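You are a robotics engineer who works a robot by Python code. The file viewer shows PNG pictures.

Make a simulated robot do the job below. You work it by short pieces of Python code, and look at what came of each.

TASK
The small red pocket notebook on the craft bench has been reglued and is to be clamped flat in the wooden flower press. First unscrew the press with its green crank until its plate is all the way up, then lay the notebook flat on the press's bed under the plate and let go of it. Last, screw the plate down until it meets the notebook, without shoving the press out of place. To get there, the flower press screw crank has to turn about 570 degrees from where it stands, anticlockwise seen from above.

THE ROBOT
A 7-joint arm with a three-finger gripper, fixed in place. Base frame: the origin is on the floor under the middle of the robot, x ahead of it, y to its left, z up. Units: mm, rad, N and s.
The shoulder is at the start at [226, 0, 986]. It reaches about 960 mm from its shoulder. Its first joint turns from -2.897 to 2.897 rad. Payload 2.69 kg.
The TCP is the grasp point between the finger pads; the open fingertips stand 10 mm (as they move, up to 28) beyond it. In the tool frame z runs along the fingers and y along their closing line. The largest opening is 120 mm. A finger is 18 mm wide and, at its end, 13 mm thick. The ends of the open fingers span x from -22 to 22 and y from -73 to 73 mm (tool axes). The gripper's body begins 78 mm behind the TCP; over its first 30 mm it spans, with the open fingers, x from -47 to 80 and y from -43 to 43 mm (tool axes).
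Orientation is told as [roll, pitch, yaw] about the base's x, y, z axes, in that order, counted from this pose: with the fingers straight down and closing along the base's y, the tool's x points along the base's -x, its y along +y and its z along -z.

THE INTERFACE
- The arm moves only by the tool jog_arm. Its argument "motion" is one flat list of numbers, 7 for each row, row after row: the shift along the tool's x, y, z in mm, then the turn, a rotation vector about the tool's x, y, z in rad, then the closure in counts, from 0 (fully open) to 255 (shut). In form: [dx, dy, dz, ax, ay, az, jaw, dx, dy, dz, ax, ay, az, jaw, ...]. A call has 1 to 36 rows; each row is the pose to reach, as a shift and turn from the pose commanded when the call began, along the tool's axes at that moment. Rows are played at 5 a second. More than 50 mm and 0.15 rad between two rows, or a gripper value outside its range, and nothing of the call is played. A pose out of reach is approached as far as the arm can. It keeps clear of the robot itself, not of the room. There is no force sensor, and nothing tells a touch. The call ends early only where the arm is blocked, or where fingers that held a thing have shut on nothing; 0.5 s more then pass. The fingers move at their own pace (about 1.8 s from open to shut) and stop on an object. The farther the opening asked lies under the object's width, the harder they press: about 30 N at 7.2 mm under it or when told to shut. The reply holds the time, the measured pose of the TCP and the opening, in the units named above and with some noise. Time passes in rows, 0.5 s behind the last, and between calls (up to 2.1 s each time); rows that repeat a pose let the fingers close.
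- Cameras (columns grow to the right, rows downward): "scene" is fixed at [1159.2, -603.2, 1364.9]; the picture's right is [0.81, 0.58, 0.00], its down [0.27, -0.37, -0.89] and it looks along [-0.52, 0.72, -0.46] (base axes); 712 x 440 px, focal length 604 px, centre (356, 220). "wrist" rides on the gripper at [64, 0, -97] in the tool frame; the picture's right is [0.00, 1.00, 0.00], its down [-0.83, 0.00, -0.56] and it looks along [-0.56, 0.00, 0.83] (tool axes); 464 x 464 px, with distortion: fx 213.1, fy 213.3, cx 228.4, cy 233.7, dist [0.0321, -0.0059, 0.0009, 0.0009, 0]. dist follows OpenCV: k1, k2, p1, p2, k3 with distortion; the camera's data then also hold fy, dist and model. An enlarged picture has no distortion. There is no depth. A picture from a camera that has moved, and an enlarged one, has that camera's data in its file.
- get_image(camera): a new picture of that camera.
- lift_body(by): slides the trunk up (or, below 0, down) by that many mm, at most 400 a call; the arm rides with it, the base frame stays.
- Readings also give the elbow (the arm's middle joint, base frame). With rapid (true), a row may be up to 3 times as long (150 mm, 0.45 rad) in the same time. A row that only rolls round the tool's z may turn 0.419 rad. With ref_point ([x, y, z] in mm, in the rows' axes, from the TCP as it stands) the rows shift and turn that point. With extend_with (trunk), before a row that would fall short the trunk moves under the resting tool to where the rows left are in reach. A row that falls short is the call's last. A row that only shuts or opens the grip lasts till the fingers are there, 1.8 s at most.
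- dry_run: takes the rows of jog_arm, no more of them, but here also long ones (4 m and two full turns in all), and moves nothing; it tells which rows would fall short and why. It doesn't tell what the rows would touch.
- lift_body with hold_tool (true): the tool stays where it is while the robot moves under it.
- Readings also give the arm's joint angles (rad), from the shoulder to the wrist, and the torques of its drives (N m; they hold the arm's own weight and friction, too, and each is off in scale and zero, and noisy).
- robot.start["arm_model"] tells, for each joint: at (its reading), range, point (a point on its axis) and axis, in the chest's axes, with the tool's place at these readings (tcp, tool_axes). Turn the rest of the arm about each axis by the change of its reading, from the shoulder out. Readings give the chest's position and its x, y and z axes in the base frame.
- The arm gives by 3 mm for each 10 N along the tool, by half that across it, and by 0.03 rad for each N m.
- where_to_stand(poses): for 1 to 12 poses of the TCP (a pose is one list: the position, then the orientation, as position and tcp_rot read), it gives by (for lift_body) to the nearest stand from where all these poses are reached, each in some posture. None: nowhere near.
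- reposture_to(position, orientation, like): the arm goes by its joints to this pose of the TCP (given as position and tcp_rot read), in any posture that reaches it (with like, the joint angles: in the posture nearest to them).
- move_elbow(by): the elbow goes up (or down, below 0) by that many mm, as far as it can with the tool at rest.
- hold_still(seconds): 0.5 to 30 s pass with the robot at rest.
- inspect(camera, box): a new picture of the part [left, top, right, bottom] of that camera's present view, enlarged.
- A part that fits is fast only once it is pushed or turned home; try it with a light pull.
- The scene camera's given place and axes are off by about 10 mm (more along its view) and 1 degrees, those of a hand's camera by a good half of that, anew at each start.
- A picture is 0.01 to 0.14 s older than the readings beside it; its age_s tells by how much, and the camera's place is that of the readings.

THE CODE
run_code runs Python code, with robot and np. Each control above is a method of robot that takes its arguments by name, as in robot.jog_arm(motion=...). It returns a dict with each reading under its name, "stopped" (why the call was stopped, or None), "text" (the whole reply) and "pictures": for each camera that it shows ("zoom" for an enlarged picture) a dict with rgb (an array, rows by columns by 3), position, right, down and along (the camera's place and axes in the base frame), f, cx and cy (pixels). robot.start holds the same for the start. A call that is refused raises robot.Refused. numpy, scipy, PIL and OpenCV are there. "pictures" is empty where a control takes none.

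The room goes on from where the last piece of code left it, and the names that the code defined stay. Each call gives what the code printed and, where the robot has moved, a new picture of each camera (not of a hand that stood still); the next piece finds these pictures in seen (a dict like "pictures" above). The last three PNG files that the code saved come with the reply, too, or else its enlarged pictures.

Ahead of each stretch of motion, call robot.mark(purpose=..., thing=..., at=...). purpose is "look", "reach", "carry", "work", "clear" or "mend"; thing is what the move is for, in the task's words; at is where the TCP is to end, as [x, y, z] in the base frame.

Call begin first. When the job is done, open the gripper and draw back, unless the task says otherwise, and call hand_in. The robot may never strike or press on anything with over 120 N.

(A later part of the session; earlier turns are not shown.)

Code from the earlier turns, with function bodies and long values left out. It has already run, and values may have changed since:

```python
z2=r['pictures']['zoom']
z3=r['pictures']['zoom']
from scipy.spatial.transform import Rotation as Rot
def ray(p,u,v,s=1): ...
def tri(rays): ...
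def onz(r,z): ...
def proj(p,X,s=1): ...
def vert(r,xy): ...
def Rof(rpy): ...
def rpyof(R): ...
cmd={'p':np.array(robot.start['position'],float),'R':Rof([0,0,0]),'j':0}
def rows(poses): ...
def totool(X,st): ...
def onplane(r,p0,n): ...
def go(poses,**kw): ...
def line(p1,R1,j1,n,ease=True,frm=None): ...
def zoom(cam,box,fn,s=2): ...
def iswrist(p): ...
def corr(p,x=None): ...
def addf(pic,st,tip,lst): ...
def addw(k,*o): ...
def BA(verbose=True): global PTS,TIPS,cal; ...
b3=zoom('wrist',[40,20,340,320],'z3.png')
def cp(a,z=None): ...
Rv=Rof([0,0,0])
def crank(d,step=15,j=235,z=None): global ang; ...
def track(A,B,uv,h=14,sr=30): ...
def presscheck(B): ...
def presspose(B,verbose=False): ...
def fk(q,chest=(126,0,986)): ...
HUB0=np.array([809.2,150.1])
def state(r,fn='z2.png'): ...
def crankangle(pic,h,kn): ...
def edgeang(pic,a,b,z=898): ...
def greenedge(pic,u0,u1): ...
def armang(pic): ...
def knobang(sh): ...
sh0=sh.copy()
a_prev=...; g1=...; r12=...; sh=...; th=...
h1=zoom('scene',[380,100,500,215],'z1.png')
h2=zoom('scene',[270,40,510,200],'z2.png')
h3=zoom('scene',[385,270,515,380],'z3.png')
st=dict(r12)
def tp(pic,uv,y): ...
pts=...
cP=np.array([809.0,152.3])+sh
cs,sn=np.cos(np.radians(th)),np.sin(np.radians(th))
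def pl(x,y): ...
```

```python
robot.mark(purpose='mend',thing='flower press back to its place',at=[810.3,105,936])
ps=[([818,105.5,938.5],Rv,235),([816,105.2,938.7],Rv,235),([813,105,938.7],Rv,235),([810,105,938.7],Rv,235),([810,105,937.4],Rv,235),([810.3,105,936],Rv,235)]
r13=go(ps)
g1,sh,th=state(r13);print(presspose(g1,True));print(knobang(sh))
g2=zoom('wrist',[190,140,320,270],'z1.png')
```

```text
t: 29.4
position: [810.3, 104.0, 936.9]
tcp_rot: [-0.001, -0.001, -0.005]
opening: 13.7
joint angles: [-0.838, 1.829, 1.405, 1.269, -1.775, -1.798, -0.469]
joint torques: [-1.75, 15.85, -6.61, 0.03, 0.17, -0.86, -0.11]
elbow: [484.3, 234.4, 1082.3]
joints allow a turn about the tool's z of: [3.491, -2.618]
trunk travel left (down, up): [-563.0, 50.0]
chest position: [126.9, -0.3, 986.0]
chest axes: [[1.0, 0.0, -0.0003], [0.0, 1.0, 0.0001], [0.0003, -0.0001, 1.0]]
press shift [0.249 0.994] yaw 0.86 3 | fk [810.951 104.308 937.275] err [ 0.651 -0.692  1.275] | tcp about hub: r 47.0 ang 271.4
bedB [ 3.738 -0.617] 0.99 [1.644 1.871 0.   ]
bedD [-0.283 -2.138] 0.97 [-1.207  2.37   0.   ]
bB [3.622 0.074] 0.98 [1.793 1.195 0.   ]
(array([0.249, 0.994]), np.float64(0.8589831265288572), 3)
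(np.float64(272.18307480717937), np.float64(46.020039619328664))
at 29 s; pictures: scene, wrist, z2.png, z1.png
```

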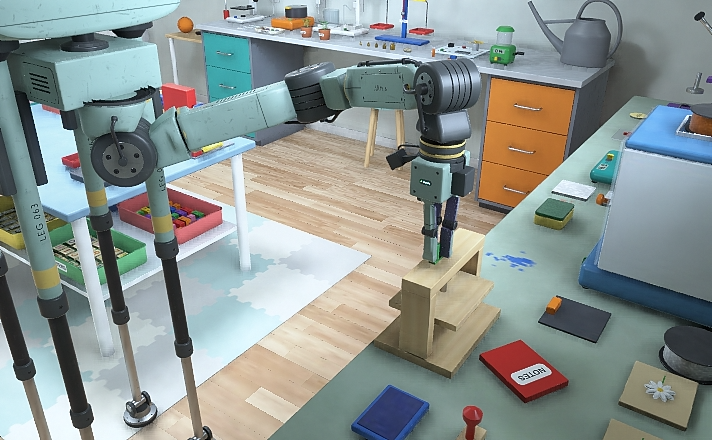

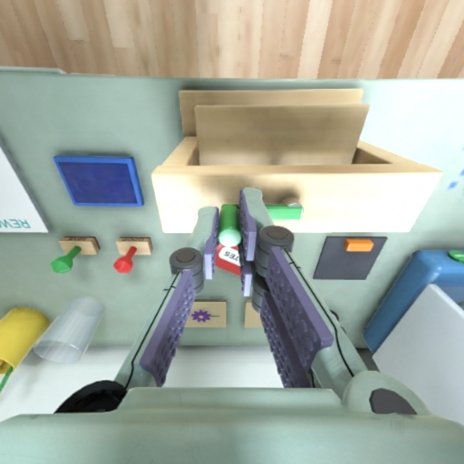

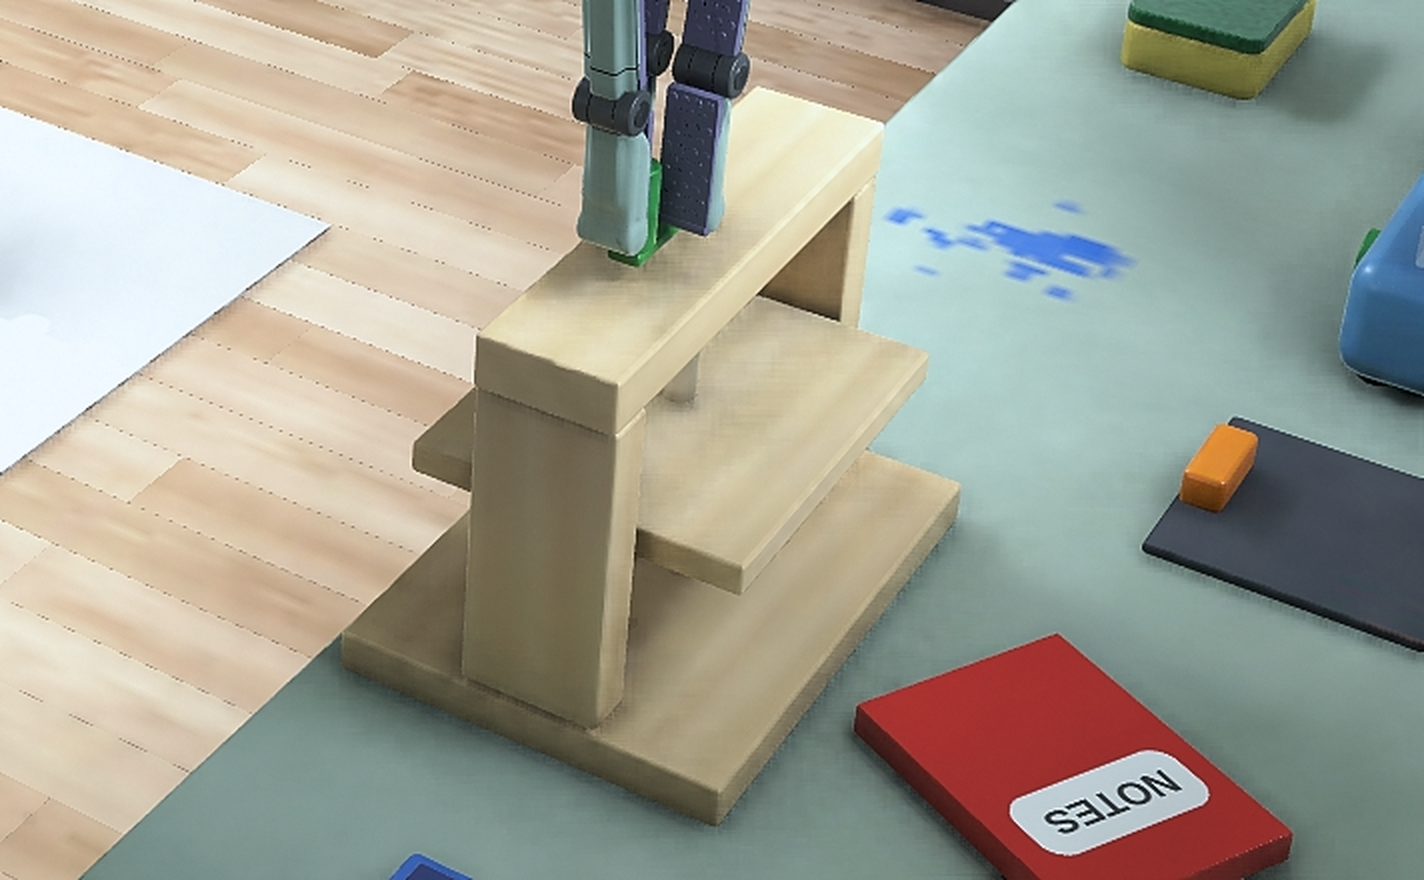

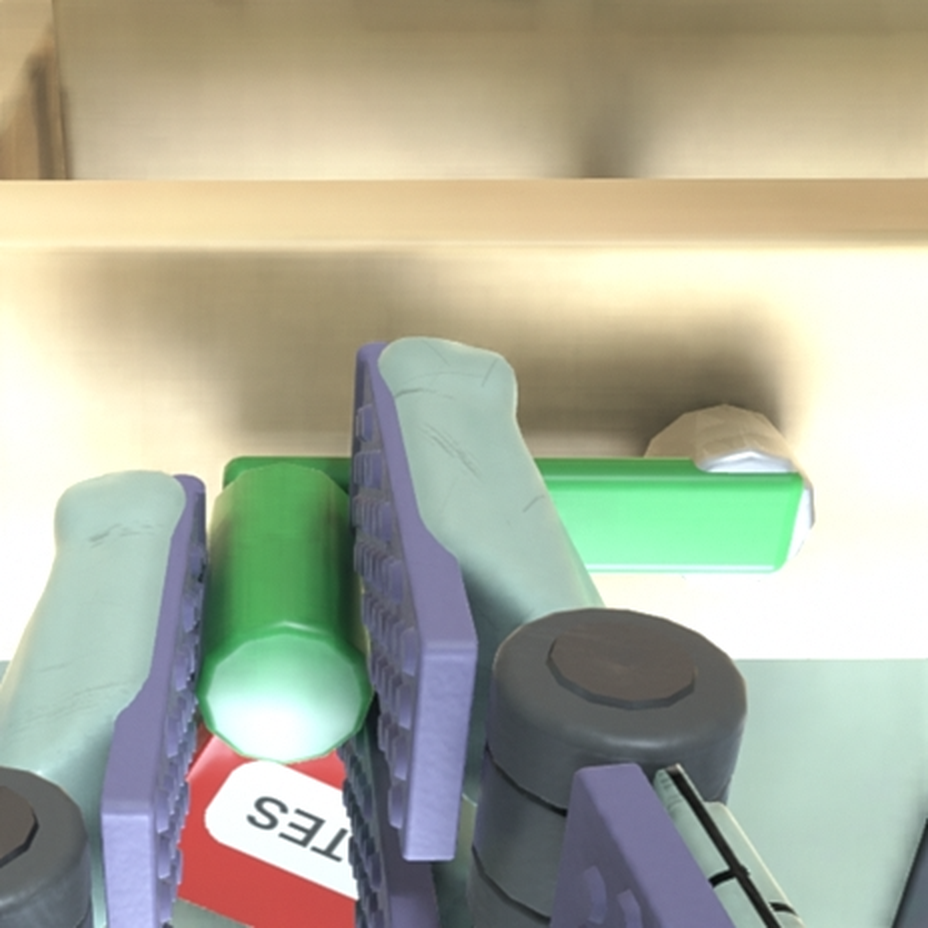

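```python
def tipz(w): return 28-(62-np.sqrt(62**2-(w/2-16.3)**2))
def jaw(w): return 255*(1-w/120)
def boxpts(x,y,z,s=4):
    g=[np.linspace(a,b,max(2,int(abs(b-a)/s)+2)) for a,b in (x,y,z)]
    P=np.stack(np.meshgrid(*g,indexing='ij'),-1);m=np.ones(P.shape[:3],bool);m[1:-1,1:-1,1:-1]=False;return P[m]
def handpts(w):
    t=tipz(w);h=w/2;o={}
    o['single']=np.vstack([boxpts((-9,9),(-h-13,-h),(t-50,t)),boxpts((-12,12),(-h-19,-h),(t-65,t-47)),boxpts((-10,10),(-h-17,-min(h,16)),(-80,t-56))])
    o['double']=np.vstack([boxpts((-22,22),(h,h+13),(t-50,t)),boxpts((-25,25),(h,h+19),(t-65,t-47)),boxpts((-23,23),(min(h,16),h+17),(-80,t-56))])
    o['body']=np.vstack([boxpts((-27,27),(-43,43),(-140,-78)),boxpts((-47,-27),(-18,18),(-128,-88))])
    o['cam']=np.vstack([boxpts((50,80),(-14,14),(-134,-95)),boxpts((50,87),(-14,14),(-134,-107))])
    o['wrist']=boxpts((-42,42),(-45,45),(-280,-140),8)
    return o
def world(gap=56):
    c=np.array([809.0,152.3])+sh
    return c,{'bed':((0,0,746.5),(69.5,100,7.1)),'plate':((0,0,753.6+gap+5.2),(59.5,74.5,5.2)),'post1':((0,-90,812),(24.3,10,59)),'post2':((0,90,812),(24.3,10,59)),'beam':((0.5,-1,879.6),(24.5,100,9.2)),'knob':((0.5,-47,916),(7.5,7.5,15.5)),'arm':((0.5,-24,896),(8,31,7)),'bench':((260,0,719.3),(339,600,20))}
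def clear(p,R,j,nb=None,skip=()):
    c,W=world();Rz=Rot.from_euler('z',th,degrees=True).as_matrix();out=[]
    H=handpts(120*(1-j/255) if nb is None else 84.6)
    if nb is not None: H['nb']=nb
    for hk,P in H.items():
        Q=(P@R.T+p-[c[0],c[1],0])@Rz
        for wk,(m,hs) in W.items():
            if wk in skip: continue
            d=np.abs(Q-m)-hs;dd=np.linalg.norm(np.maximum(d,0),axis=1)+np.minimum(d.max(1),0);out.append((round(float(dd.min()),1),hk,wk))
    return sorted(out)[:3]
NB=np.array([PTS[k] for k in ['nbS','nbN','nbF','nbE']]);nc=NB.mean(0);ax=(NB[0]+NB[1]-NB[2]-NB[3])/2;Ln=np.linalg.norm(ax);ax/=Ln;ay=(NB[1]+NB[2]-NB[0]-NB[3])/2;Wn=np.linalg.norm(ay)
yawn=np.arctan2(ax[1],ax[0]);print(nc,Ln,Wn,np.degrees(yawn),np.degrees(np.arctan2(-ay[0],ay[1])))
PH=np.radians(5);RO=np.radians(0.6)
Rg=Rof([RO,-PH,yawn]);tipg=nc+ax*(22-Ln/2);tipg[2]=739.3+1.4+1.0
pg=tipg-Rg[:,2]*tipz(84.6);print('grasp',pg)
for dz in [0,20,50,100]: print(dz,clear(pg+[0,0,dz],Rg,jaw(102),skip=['bench']))
def spline(way,n):
    # way: list of (p,R,j); smooth path, evenly paced
    from scipy.interpolate import PchipInterpolator
    way=[(cmd['p'],cmd['R'],cmd['j'])]+way if way[0] is not None else way[1:]
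    P=np.array([w[0] for w in way],float);Rr=Rot.from_matrix([w[1] for w in way]);rv=(Rr[0].inv()*Rr).as_rotvec();J=np.array([w[2] for w in way],float)
    d=np.maximum(np.linalg.norm(np.diff(P,axis=0),axis=1),330*np.linalg.norm(np.diff(rv,axis=0),axis=1));s=np.r_[0,np.cumsum(d)]
    f=PchipInterpolator(s,np.c_[P,rv,J]);t=np.arange(1,n+1)/n;t=0.55*t+0.45*(0.5-0.5*np.cos(np.pi*t));V=f(np.minimum(t,1)*s[-1])
    return [(v[:3],(Rr[0]*Rot.from_rotvec(v[3:6])).as_matrix(),float(np.clip(v[6],0,255))) for v in V]
def Ry(yaw,ph=PH,ro=RO): return Rof([ro,-ph,yaw])
p0=cmd['p'].copy();jo=jaw(102)
rel=[(p0,Rv,jaw(34)),(p0+[0,0,14],Rv,jaw(40)),(p0+[1,0,34],Rv,jaw(50))]
reach=spline([None,rel[-1],([845,118,976],Ry(yawn*0.3,PH*0.6),jaw(75)),([895,138,945],Ry(yawn*0.8,PH*1.3),jo),([925,149,875],Ry(yawn,PH*1.1),jo),(pg+[0,0,50],Rg,jo)],9)
for p,R,j in rel+reach: print(p,clear(p,R,j),round(np.linalg.norm(p-R[:,2]*235.4-[226,0,986])))
nbt=(boxpts((-Ln/2,Ln/2),(-Wn/2,Wn/2),(-10,0))@Rot.from_euler('z',yawn).as_matrix().T+nc+[0,0,0.3]-pg)@Rg
yp=np.radians(th+0.1);Rp=Ry(yp)
carry=spline([None,(pg,Rg,100),(pg+[0,0,48],Rg,100),([925,150,865],Rg,100),([900,151,925],Ry(yawn*0.85,PH*1.2),100),([860,152,972],Ry(yawn*0.6),100),([800,152,985],Ry(yawn*0.3),100),([730,152,980],Rp,100),([675,152,945],Rp,100),([648,152,880],Rp,100),([646,151,820],Rp,100),([665,151,796],Rp,100)],22)
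for p,R,j in carry: print(p,clear(p,R,j,nbt),round(np.linalg.norm(p-R[:,2]*235.4-[226,0,986])))
print(robot.dry_run(motion=rows(rel+reach+[(pg,Rg,jo)]+carry[1::2]+[([725,151,778],Rp,100),([660,151,800],Rp,100),([665,151,792],Ry(0,np.radians(55)),100),([735,151,792],Ry(0,np.radians(55)),100)]))['text'])
```

```text
[963.98  134.989 749.   ] 108.18790504201488 84.57375720403063 -28.241761386564512 -28.53213722555884
grasp [933.885 150.889 763.899]
0 [(6.2, 'cam', 'beam'), (16.8, 'single', 'plate'), (16.9, 'single', 'bed')]
20 [(7.9, 'cam', 'beam'), (17.5, 'single', 'plate'), (21.0, 'single', 'bed')]
50 [(19.9, 'cam', 'beam'), (25.5, 'single', 'plate'), (34.7, 'cam', 'arm')]
100 [(37.3, 'single', 'plate'), (52.8, 'single', 'beam'), (60.8, 'cam', 'arm')]
[810.3 105.  936. ] [(5.0, 'double', 'arm'), (8.1, 'double', 'knob'), (10.7, 'single', 'knob')] 622
[810.3 105.  950. ] [(11.1, 'double', 'knob'), (13.7, 'single', 'knob'), (19.1, 'double', 'arm')] 626
[811.3 105.  970. ] [(19.6, 'double', 'knob'), (21.8, 'single', 'knob'), (39.6, 'double', 'arm')] 634
[824.91  110.205 974.33 ] [(24.4, 'single', 'knob'), (31.8, 'double', 'knob'), (44.6, 'double', 'arm')] 644
[842.6   117.059 975.986] [(28.2, 'single', 'knob'), (47.7, 'double', 'knob'), (48.7, 'double', 'arm')] 656
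[863.709 125.492 970.786] [(35.6, 'single', 'knob'), (54.6, 'single', 'arm'), (59.6, 'double', 'arm')] 669
[886.01  134.499 954.302] [(44.5, 'single', 'knob'), (51.1, 'single', 'beam'), (54.1, 'single', 'arm')] 681
[904.692 141.725 930.562] [(43.0, 'single', 'beam'), (52.5, 'single', 'knob'), (55.1, 'single', 'arm')] 694
[919.727 147.376 894.44 ] [(47.2, 'single', 'beam'), (53.3, 'single', 'post1'), (55.0, 'single', 'knob')] 704
[927.772 149.651 861.758] [(31.5, 'single', 'plate'), (46.3, 'single', 'beam'), (54.5, 'single', 'post1')] 708
[932.227 150.627 834.666] [(25.6, 'single', 'plate'), (35.8, 'cam', 'beam'), (40.0, 'cam', 'arm')] 709
[933.885 150.889 813.899] [(19.9, 'cam', 'beam'), (25.5, 'single', 'plate'), (34.7, 'cam', 'arm')] 709
[933.885 150.889 779.972] [(7.6, 'cam', 'beam'), (16.1, 'nb', 'bench'), (17.0, 'double', 'bench')] 707
[933.885 150.889 798.627] [(12.1, 'cam', 'beam'), (22.9, 'single', 'plate'), (26.6, 'nb', 'bed')] 708
[933.593 150.837 819.762] [(23.9, 'cam', 'beam'), (27.2, 'nb', 'plate'), (29.9, 'single', 'plate')] 710
[930.048 150.33  843.324] [(23.3, 'nb', 'plate'), (28.3, 'single', 'plate'), (43.4, 'cam', 'arm')] 709
[924.118 150.006 868.513] [(29.5, 'nb', 'plate'), (33.6, 'single', 'plate'), (47.7, 'single', 'beam')] 707
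[914.918 150.355 895.177] [(43.4, 'nb', 'beam'), (47.3, 'single', 'beam'), (51.2, 'nb', 'plate')] 701
[901.748 150.94  921.942] [(32.8, 'nb', 'beam'), (39.2, 'single', 'beam'), (47.1, 'single', 'knob')] 693
[884.43  151.553 949.517] [(33.3, 'nb', 'knob'), (39.1, 'nb', 'arm'), (39.3, 'nb', 'beam')] 685
[861.459 151.998 971.333] [(19.8, 'nb', 'knob'), (26.2, 'single', 'knob'), (45.2, 'nb', 'arm')] 672
[831.103 152.    981.153] [(25.1, 'nb', 'knob'), (26.1, 'single', 'knob'), (53.6, 'nb', 'arm')] 647
[796.809 152.    984.987] [(28.9, 'nb', 'knob'), (31.6, 'single', 'knob'), (57.4, 'nb', 'arm')] 617
[762.756 152.    983.494] [(27.4, 'nb', 'knob'), (43.2, 'single', 'knob'), (55.9, 'nb', 'arm')] 586
[730.431 152.    980.06 ] [(24.0, 'nb', 'knob'), (52.5, 'nb', 'arm'), (66.3, 'single', 'knob')] 556
[700.075 152.    967.443] [(18.0, 'nb', 'knob'), (42.1, 'nb', 'arm'), (54.0, 'nb', 'beam')] 524
[676.198 152.    946.488] [(37.9, 'nb', 'knob'), (39.1, 'nb', 'beam'), (41.9, 'nb', 'arm')] 495
[660.817 152.    922.327] [(37.3, 'nb', 'beam'), (52.7, 'nb', 'arm'), (53.2, 'nb', 'knob')] 472
[650.348 152.    894.69 ] [(46.7, 'nb', 'beam'), (51.3, 'nb', 'plate'), (59.0, 'nb', 'post2')] 454
[647.38  151.911 869.001] [(28.2, 'nb', 'plate'), (52.2, 'nb', 'beam'), (61.4, 'nb', 'post2')] 444
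[646.396 151.383 844.392] [(15.2, 'nb', 'plate'), (62.5, 'nb', 'post2'), (63.5, 'nb', 'post1')] 437
[646.011 151.013 823.595] [(15.6, 'nb', 'plate'), (45.7, 'nb', 'bed'), (59.7, 'nb', 'bench')] 432
[651.784 151.    807.949] [(19.0, 'nb', 'plate'), (29.7, 'nb', 'bed'), (44.0, 'nb', 'bench')] 435
[665. 151. 796.] [(17.8, 'nb', 'bed'), (28.2, 'nb', 'plate'), (32.1, 'nb', 'bench')] 446
every row is in reach
at 29 s; pictures: scene, wrist
```

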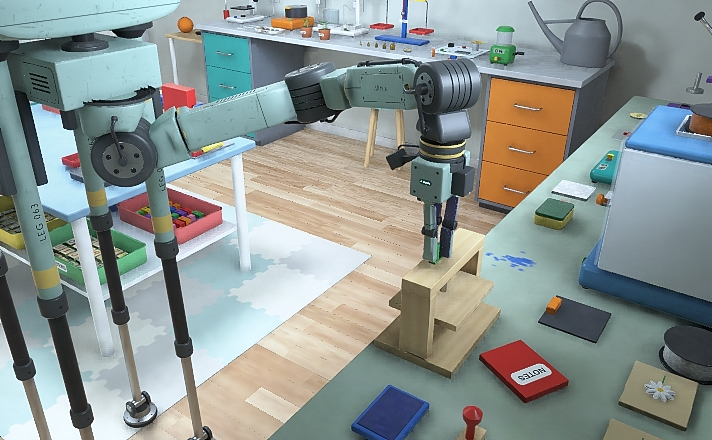

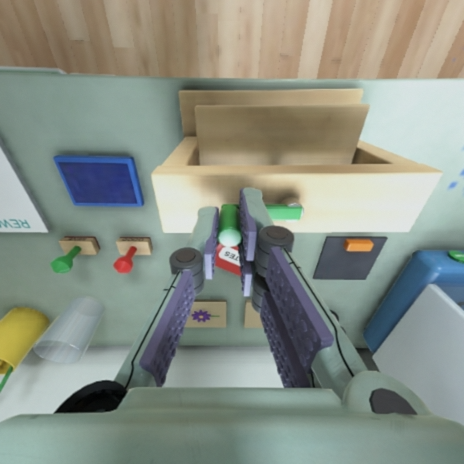

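```python
yawn=np.radians(-28.35)
PH=np.radians(4);RO=np.radians(0.5)
def Ry(yaw,ph=PH,ro=RO): return Rof([ro,-ph,yaw])
Rg=Ry(yawn);tipg=nc+ax*(22-Ln/2);tipg[2]=739.3+1.1+1.2;pg=tipg-Rg[:,2]*tipz(84.6);print(pg,clear(pg,Rg,jo,skip=['bench']))
reach=spline([None,rel[-1],([845,118,976],Ry(yawn*0.3,PH*0.7),jaw(75)),([895,138,945],Ry(yawn*0.8,PH*1.4),jo),([925,149,875],Ry(yawn,PH*1.3),jo),(pg+[0,0,45],Rg,jo)],9)
robot.mark(purpose='clear',thing='green crank of the flower press',at=[float(x) for x in rel[-1][0]])
go(rel)
robot.mark(purpose='reach',thing='red pocket notebook',at=[float(x) for x in pg])
r14=go(reach);print(np.array(r14['position'])-cmd['p'],rpyof(cmd['R']))
i1=zoom('wrist',[110,110,350,350],'z1.png')
i2=zoom('scene',[455,295,595,410],'z2.png')
i3=zoom('scene',[400,180,560,300],'z3.png')
```

```text
[934.246 150.742 763.83 ] [(8.9, 'cam', 'beam'), (17.0, 'single', 'bed'), (17.8, 'single', 'plate')]
t: 30.9
position: [811.2, 106.2, 971.5]
tcp_rot: [-0.001, -0.001, -0.005]
opening: 50.5
joint angles: [-0.81, 1.868, 1.374, 1.194, -1.787, -1.855, -0.442]
joint torques: [-0.29, 16.87, -6.76, -0.44, 0.2, -0.18, -0.05]
elbow: [489.5, 226.2, 1100.4]
joints allow a turn about the tool's z of: [3.316, -2.618]
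trunk travel left (down, up): [-563.0, 50.0]
chest position: [126.7, -0.2, 985.9]
chest axes: [[1.0, 0.0, 0.0], [0.0, 1.0, 0.0], [0.0, 0.0, 1.0]]
t: 33.2
position: [931.9, 151.8, 809.2]
tcp_rot: [0.01, -0.068, -0.5]
opening: 102.1
joint angles: [-0.506, 1.641, 1.515, 0.562, -1.58, -1.595, 0.44]
joint torques: [-0.39, 20.81, -4.24, 1.57, 0.23, 0.04, -0.02]
elbow: [554.5, 142.1, 1013.2]
joints allow a turn about the tool's z of: [2.443, -3.316]
trunk travel left (down, up): [-563.0, 50.0]
chest position: [124.5, -0.5, 986.1]
chest axes: [[1.0, 0.0, 0.0001], [0.0, 1.0, -0.0002], [-0.0001, 0.0002, 1.0]]
[-2.346  1.058  0.37 ] [ 0.009 -0.07  -0.495]
at 33 s; pictures: scene, wrist, z1.png, z2.png, z3.png
```

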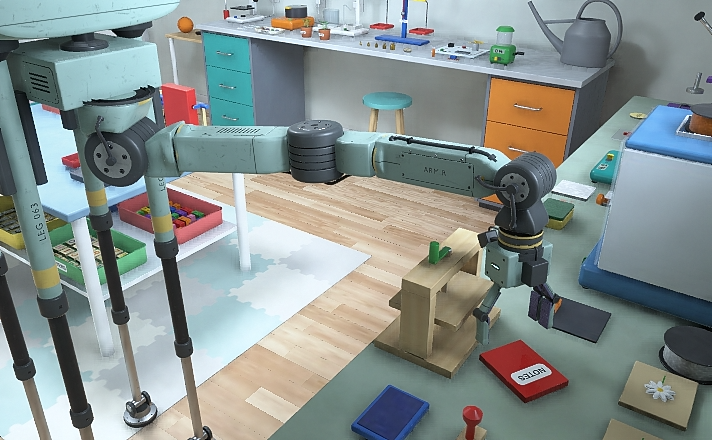

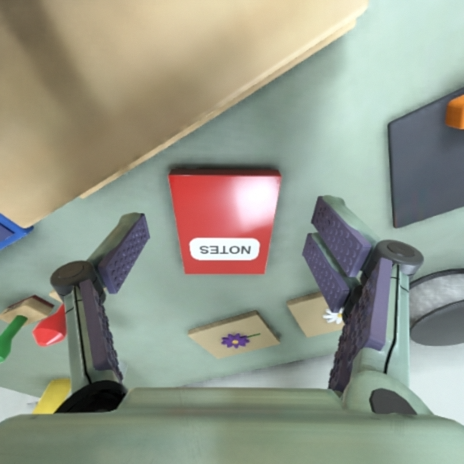

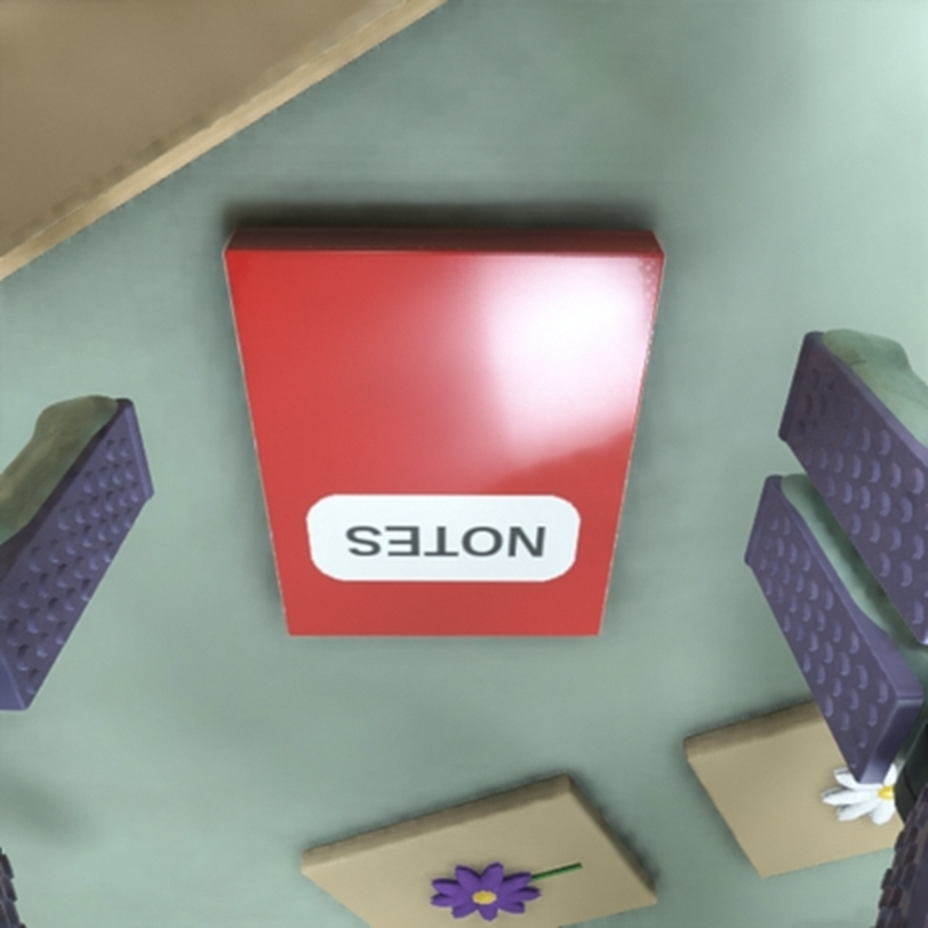

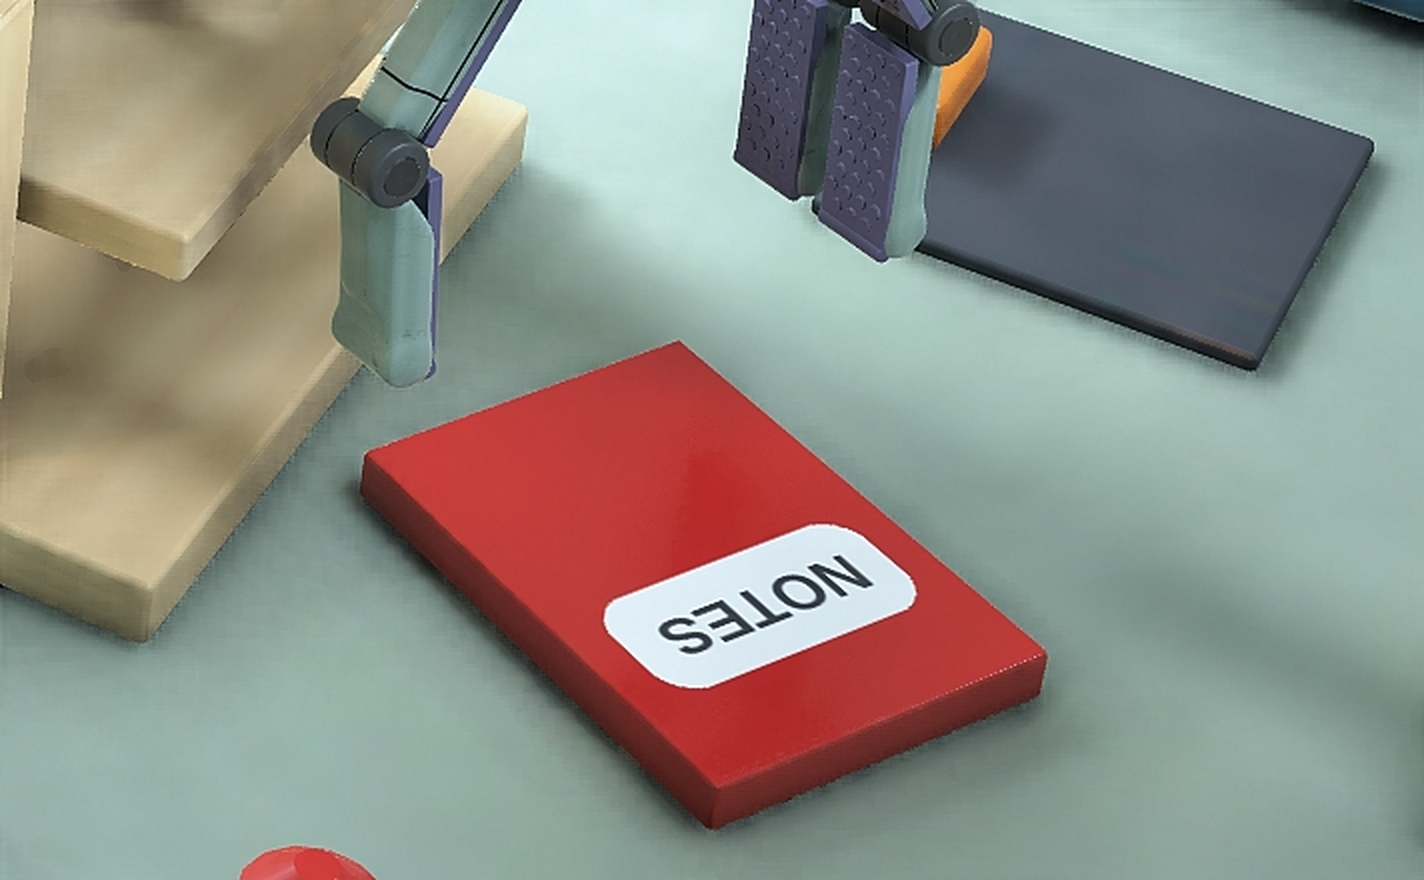

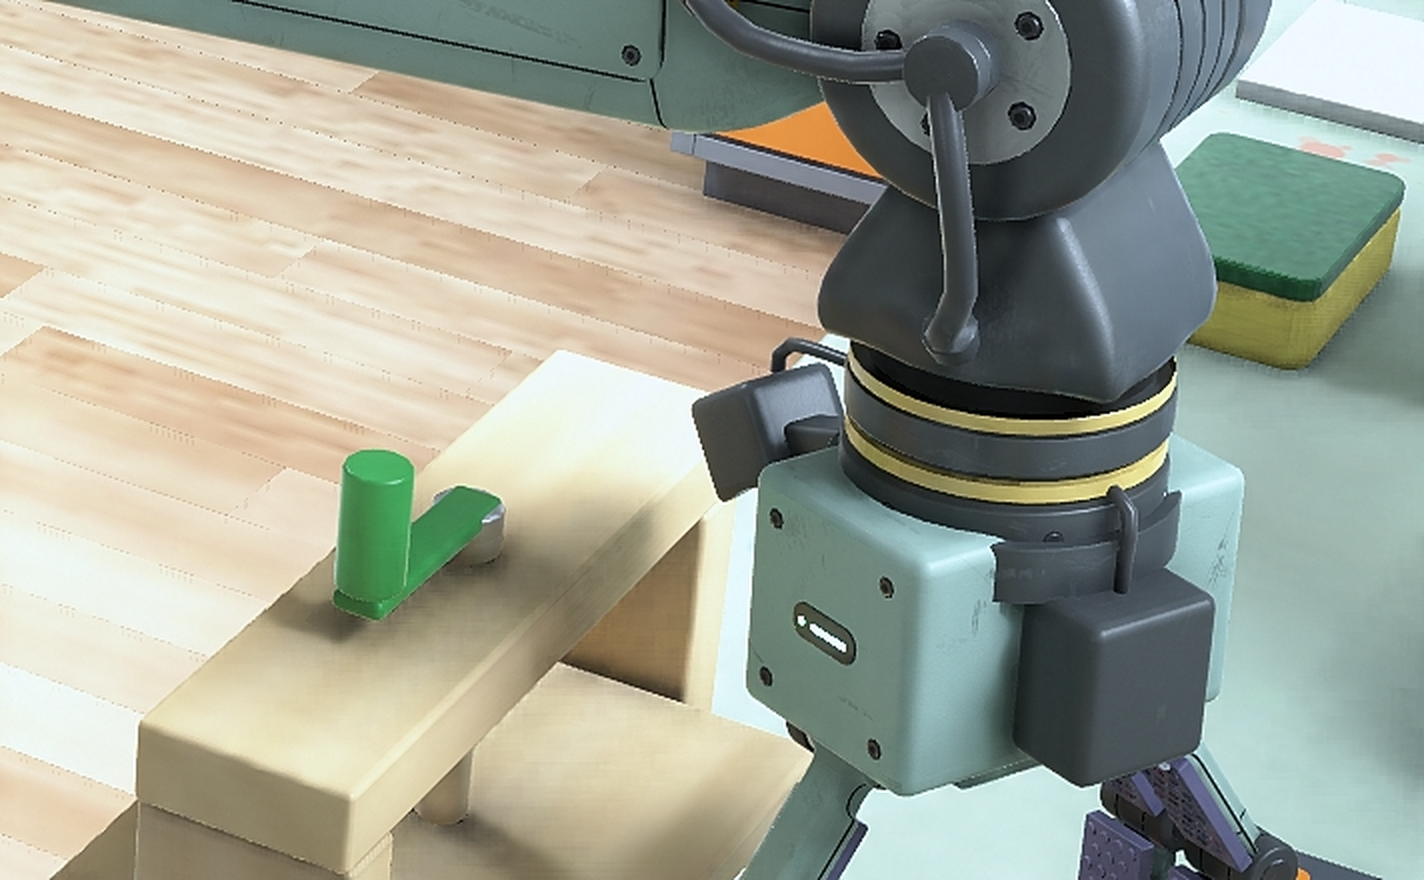

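```python
def truest(r,pic):
    s=dict(r);R=Rof(r['tcp_rot']);s['position']=np.array(pic['position'])-R@[63.5,-0.2,-97.5];return s
s14=truest(r14,i1);print(s14['position'])
addf(i1,s14,'t3',[((131,401),9,-1),((153,495),-9,-1),((806,333),22,1),((779,437),4,1),((767,477),-4,1),((744,560),-22,1)])
addf(i2,s14,'t3',[((734,160),22,1),((793,200),4,1),((818,217),-4,1),((882,262),-22,1),((433,378),-9,-1)])
addw('nbE',(i1,(222,250)),(i2,(365,453)));addw('nbF',(i1,(664,253)),(i2,(680,340)));addw('nbS',(i1,(288,635)),(i2,(715,789)));addw('nbN',(i1,(600,636)),(i2,(1048,653)))
addw('nbEb',(i1,(235,228)),(i2,(359,492)));addw('daisy',(i1,(886,793)));addw('c1',(i1,(686,757)));addw('c2',(i1,(762,877)))
calold=cal.copy();PTSold=dict(PTS)
s=BA()
NB=np.array([PTS[k] for k in ['nbS','nbN','nbF','nbE']]);print(NB.mean(0),[np.linalg.norm(NB[i]-NB[i-1]) for i in range(4)]);print([totool(x,s14) for x in NB]);print(tipz(102.1),tipz(72.5),tipz(49.3))
print(vert(ray(corr(i2),712,830,2),PTS['nbS']),vert(ray(corr(i2),1042,693,2),PTS['nbN']))
print('direct tips',[tri([ray(corr(i1),*a,2),ray(corr(i2),*b,2)]) for a,b in [((806,333),(734,160)),((744,560),(882,262)),((153,495),(433,378))]])
```

```text
[932.774 151.882 809.547]
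cal [ -6.516  -7.071 -19.442  -0.004   0.019  -0.004  -2.099  -7.884  -5.833
  -0.01    0.014  -0.008] rms 0.6918294639682684 max 3.7738520445986126 {'t0': np.float64(9.987850193952262), 't1': np.float64(24.484257370874694), 't2': np.float64(26.83073075366324), 't3': np.float64(15.911423935312525)}
nbS [992.816  69.764 751.329]
nbN [1033.067  144.054  751.322]
daisy [1150.128  200.558  753.22 ]
c1 [1105.231  145.648  748.359]
c2 [1194.664  147.625  748.931]
pad1 [816.208 -19.96  749.413]
pad2 [883.515 -19.031 749.943]
stamp [957.911 -46.23  805.113]
pc [1106.352  105.429  748.306]
bA [786.106  50.435 889.141]
bB [834.645  50.698 889.392]
bC [786.344 248.731 889.338]
bD [834.177 249.053 889.44 ]
hub [809.82  149.65  901.471]
bedA [741.546  50.836 754.654]
plA [751.432  75.73  792.74 ]
nbF [937.52  194.951 751.379]
knob [848.907 171.903 931.452]
bedC [740.85  249.718 754.822]
plC [750.693 224.341 792.896]
plB [869.172  76.885 793.008]
plD [869.084 225.2   792.958]
bedD [879.194 250.194 754.872]
bedB [878.818  51.676 754.942]
nbE [897.699 120.916 751.23 ]
nbEb [897.621 121.158 740.843]
[965.275 132.421 751.315] [np.float64(107.99997655414607), np.float64(84.49287223623672), np.float64(108.25814640348368), np.float64(84.064934111685)]
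[array([-87.893, -43.921,  63.903]), array([-87.6  ,  40.567,  64.735]), array([20.399, 39.501, 57.311]), array([ 19.862, -44.56 ,  56.656])]
17.346251080288226 24.702619191991765 27.435148734254724
[993.811  70.007 741.199] [1033.591  144.142  741.307]
direct tips [(array([938.841, 207.457, 792.241]), [0.1, 0.1]), (array([977.529, 186.688, 795.335]), [0.4, 0.4]), (array([916.827, 101.838, 792.564]), [0.4, 0.4])]
at 33 s; pictures: none, as the robot has not moved
```

```python
calnew=cal.copy()
pg=np.array([936.5,147.6,764.6])
r15=go(line(pg,Rg,jaw(98),4)+[(pg,Rg,jaw(98)),(pg,Rg,jaw(77.5))]);print(np.array(r15['position'])-cmd['p'])
j1=zoom('wrist',[100,130,360,390],'z1.png')
j2=zoom('scene',[455,295,595,410],'z2.png')
j3=zoom('scene',[400,190,560,310],'z3.png')
```

```text
t: 35.5
position: [934.9, 145.2, 765.8]
tcp_rot: [0.012, -0.065, -0.498]
opening: 85.1
joint angles: [-0.503, 1.574, 1.513, 0.572, -1.543, -1.541, 0.428]
joint torques: [-0.37, 20.41, -4.49, 1.42, 0.16, -0.02, 0.0]
elbow: [559.6, 140.8, 987.8]
joints allow a turn about the tool's z of: [2.443, -3.316]
trunk travel left (down, up): [-563.0, 50.0]
chest position: [124.6, -0.6, 986.0]
chest axes: [[1.0, 0.0, 0.0], [0.0, 1.0, 0.0], [0.0, 0.0, 1.0]]
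[-1.6 -2.4  1.2]
at 36 s; pictures: scene, wrist, z1.png, z2.png, z3.png
```

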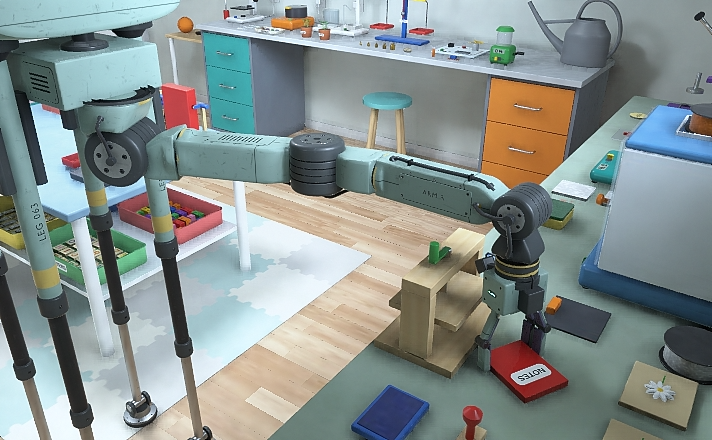

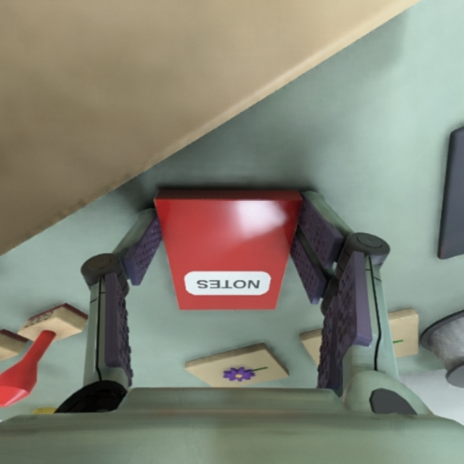

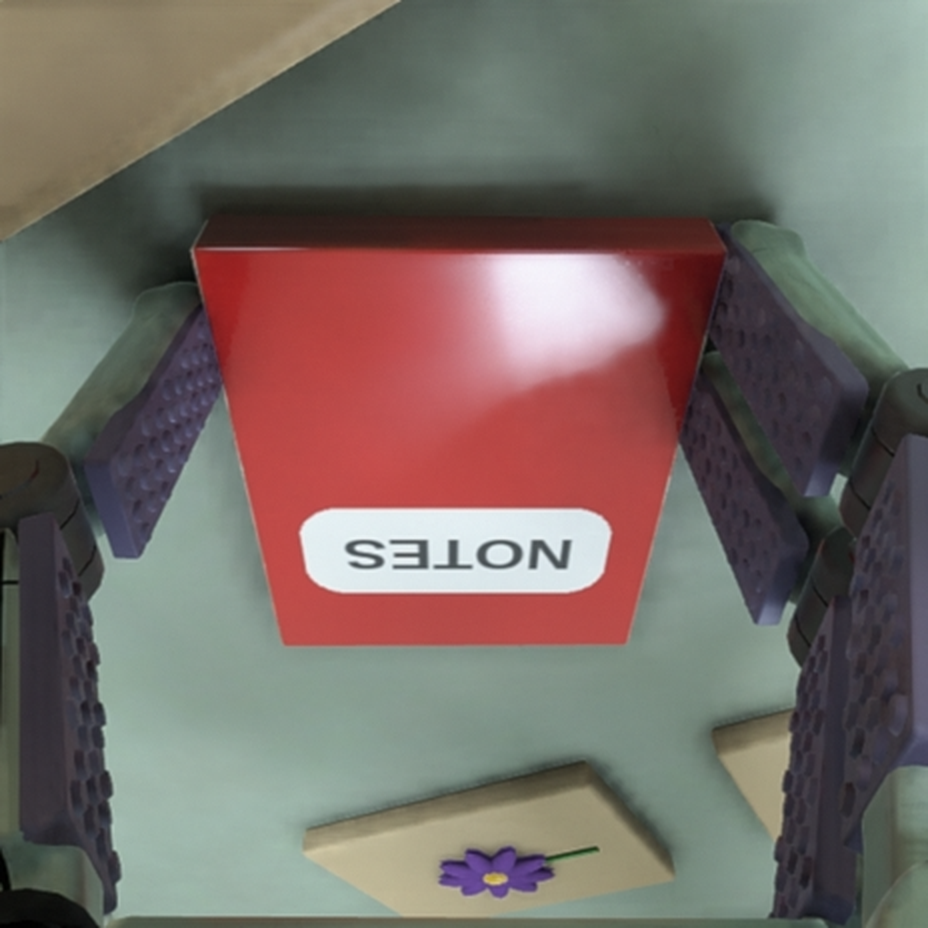

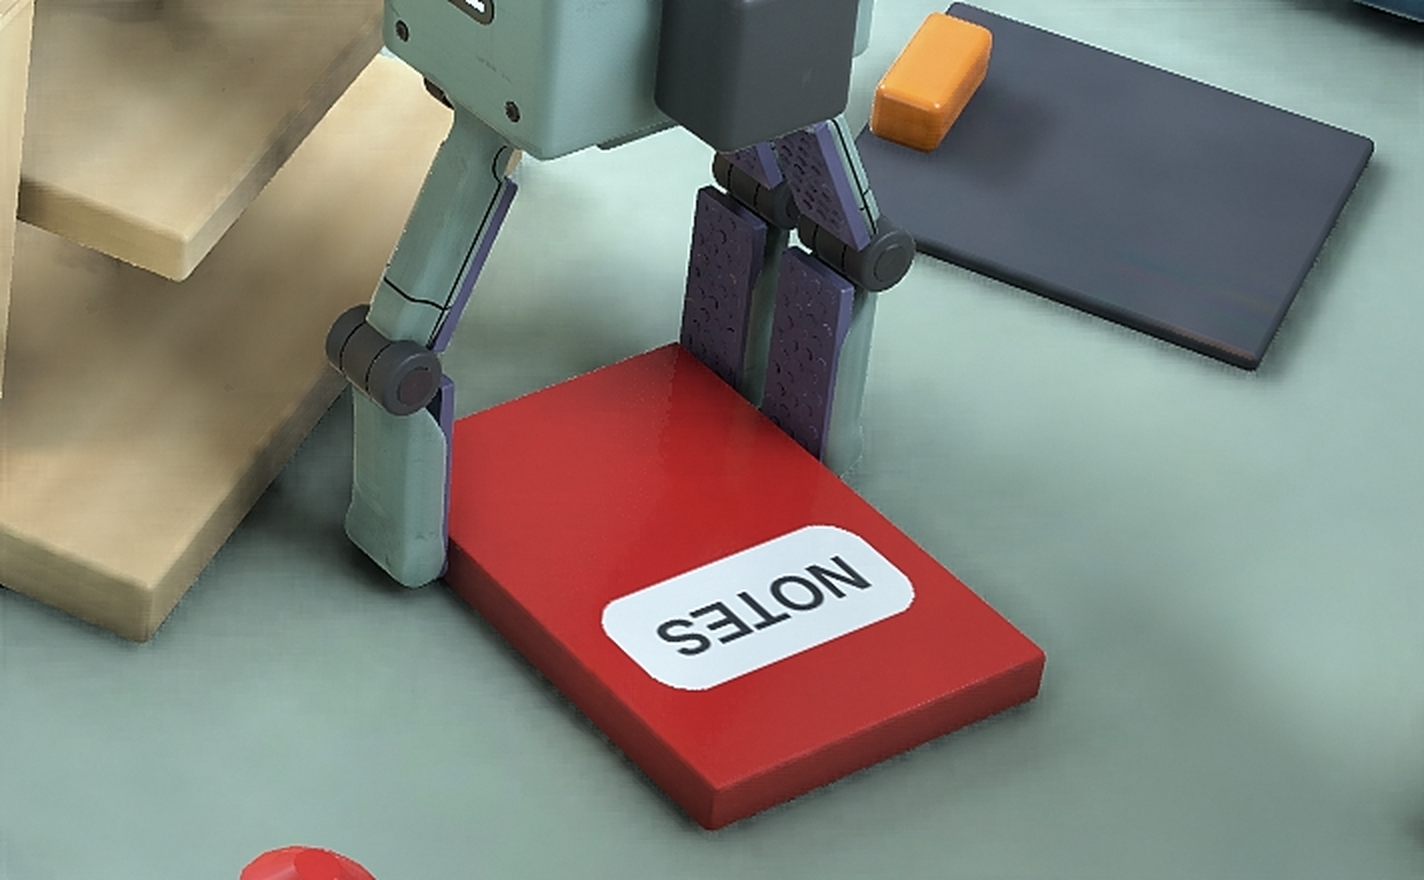

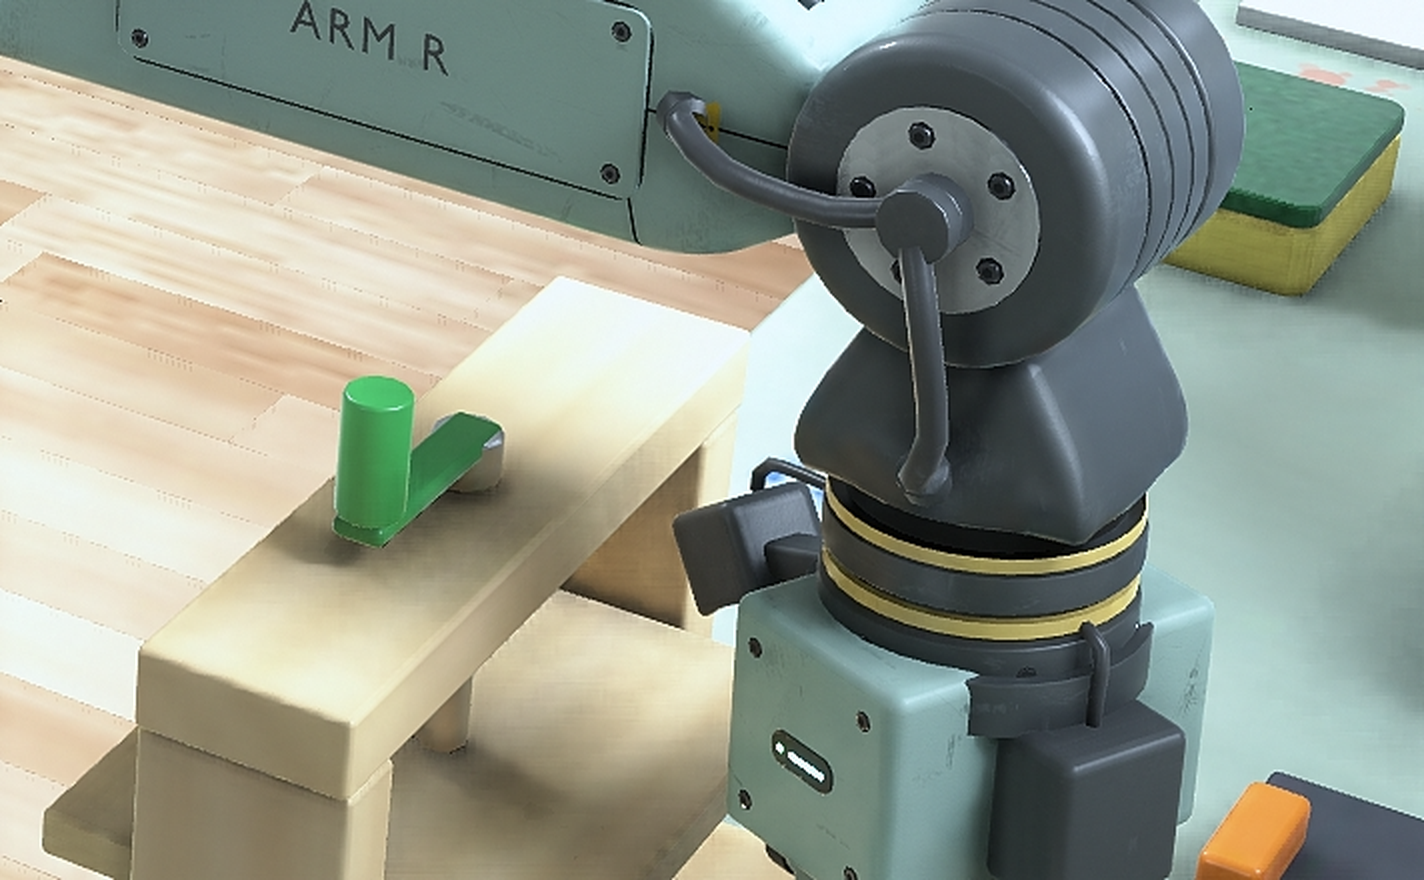

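```python
JN=jaw(77.5)
robot.mark(purpose='carry',thing='red pocket notebook',at=[724,150,779])
r16=go(line(pg+[0,0,50],Rg,JN,4))
k1=zoom('wrist',[100,130,360,390],'z1.png')
print([track(j1,k1,uv,h=14,sr=25) for uv in [(190,276),(270,277)]])
k2=zoom('scene',[455,275,595,390],'z2.png')
```

```text
t: 36.7
position: [935.7, 146.7, 816.5]
tcp_rot: [0.012, -0.065, -0.498]
opening: 85.1
joint angles: [-0.469, 1.639, 1.475, 0.51, -1.539, -1.614, 0.456]
joint torques: [-0.13, 20.87, -3.95, 1.31, 0.24, 0.02, -0.06]
elbow: [563.8, 131.6, 1013.8]
joints allow a turn about the tool's z of: [2.443, -3.316]
trunk travel left (down, up): [-563.0, 50.0]
chest position: [124.6, -0.6, 986.0]
chest axes: [[1.0, 0.0, 0.0], [0.0, 1.0, 0.0], [0.0, 0.0, 1.0]]
[(array([ 0.01, -0.02]), 1.0), (array([-0.014, -0.057]), 1.0)]
at 37 s; pictures: scene, wrist, z1.png, z2.png
```

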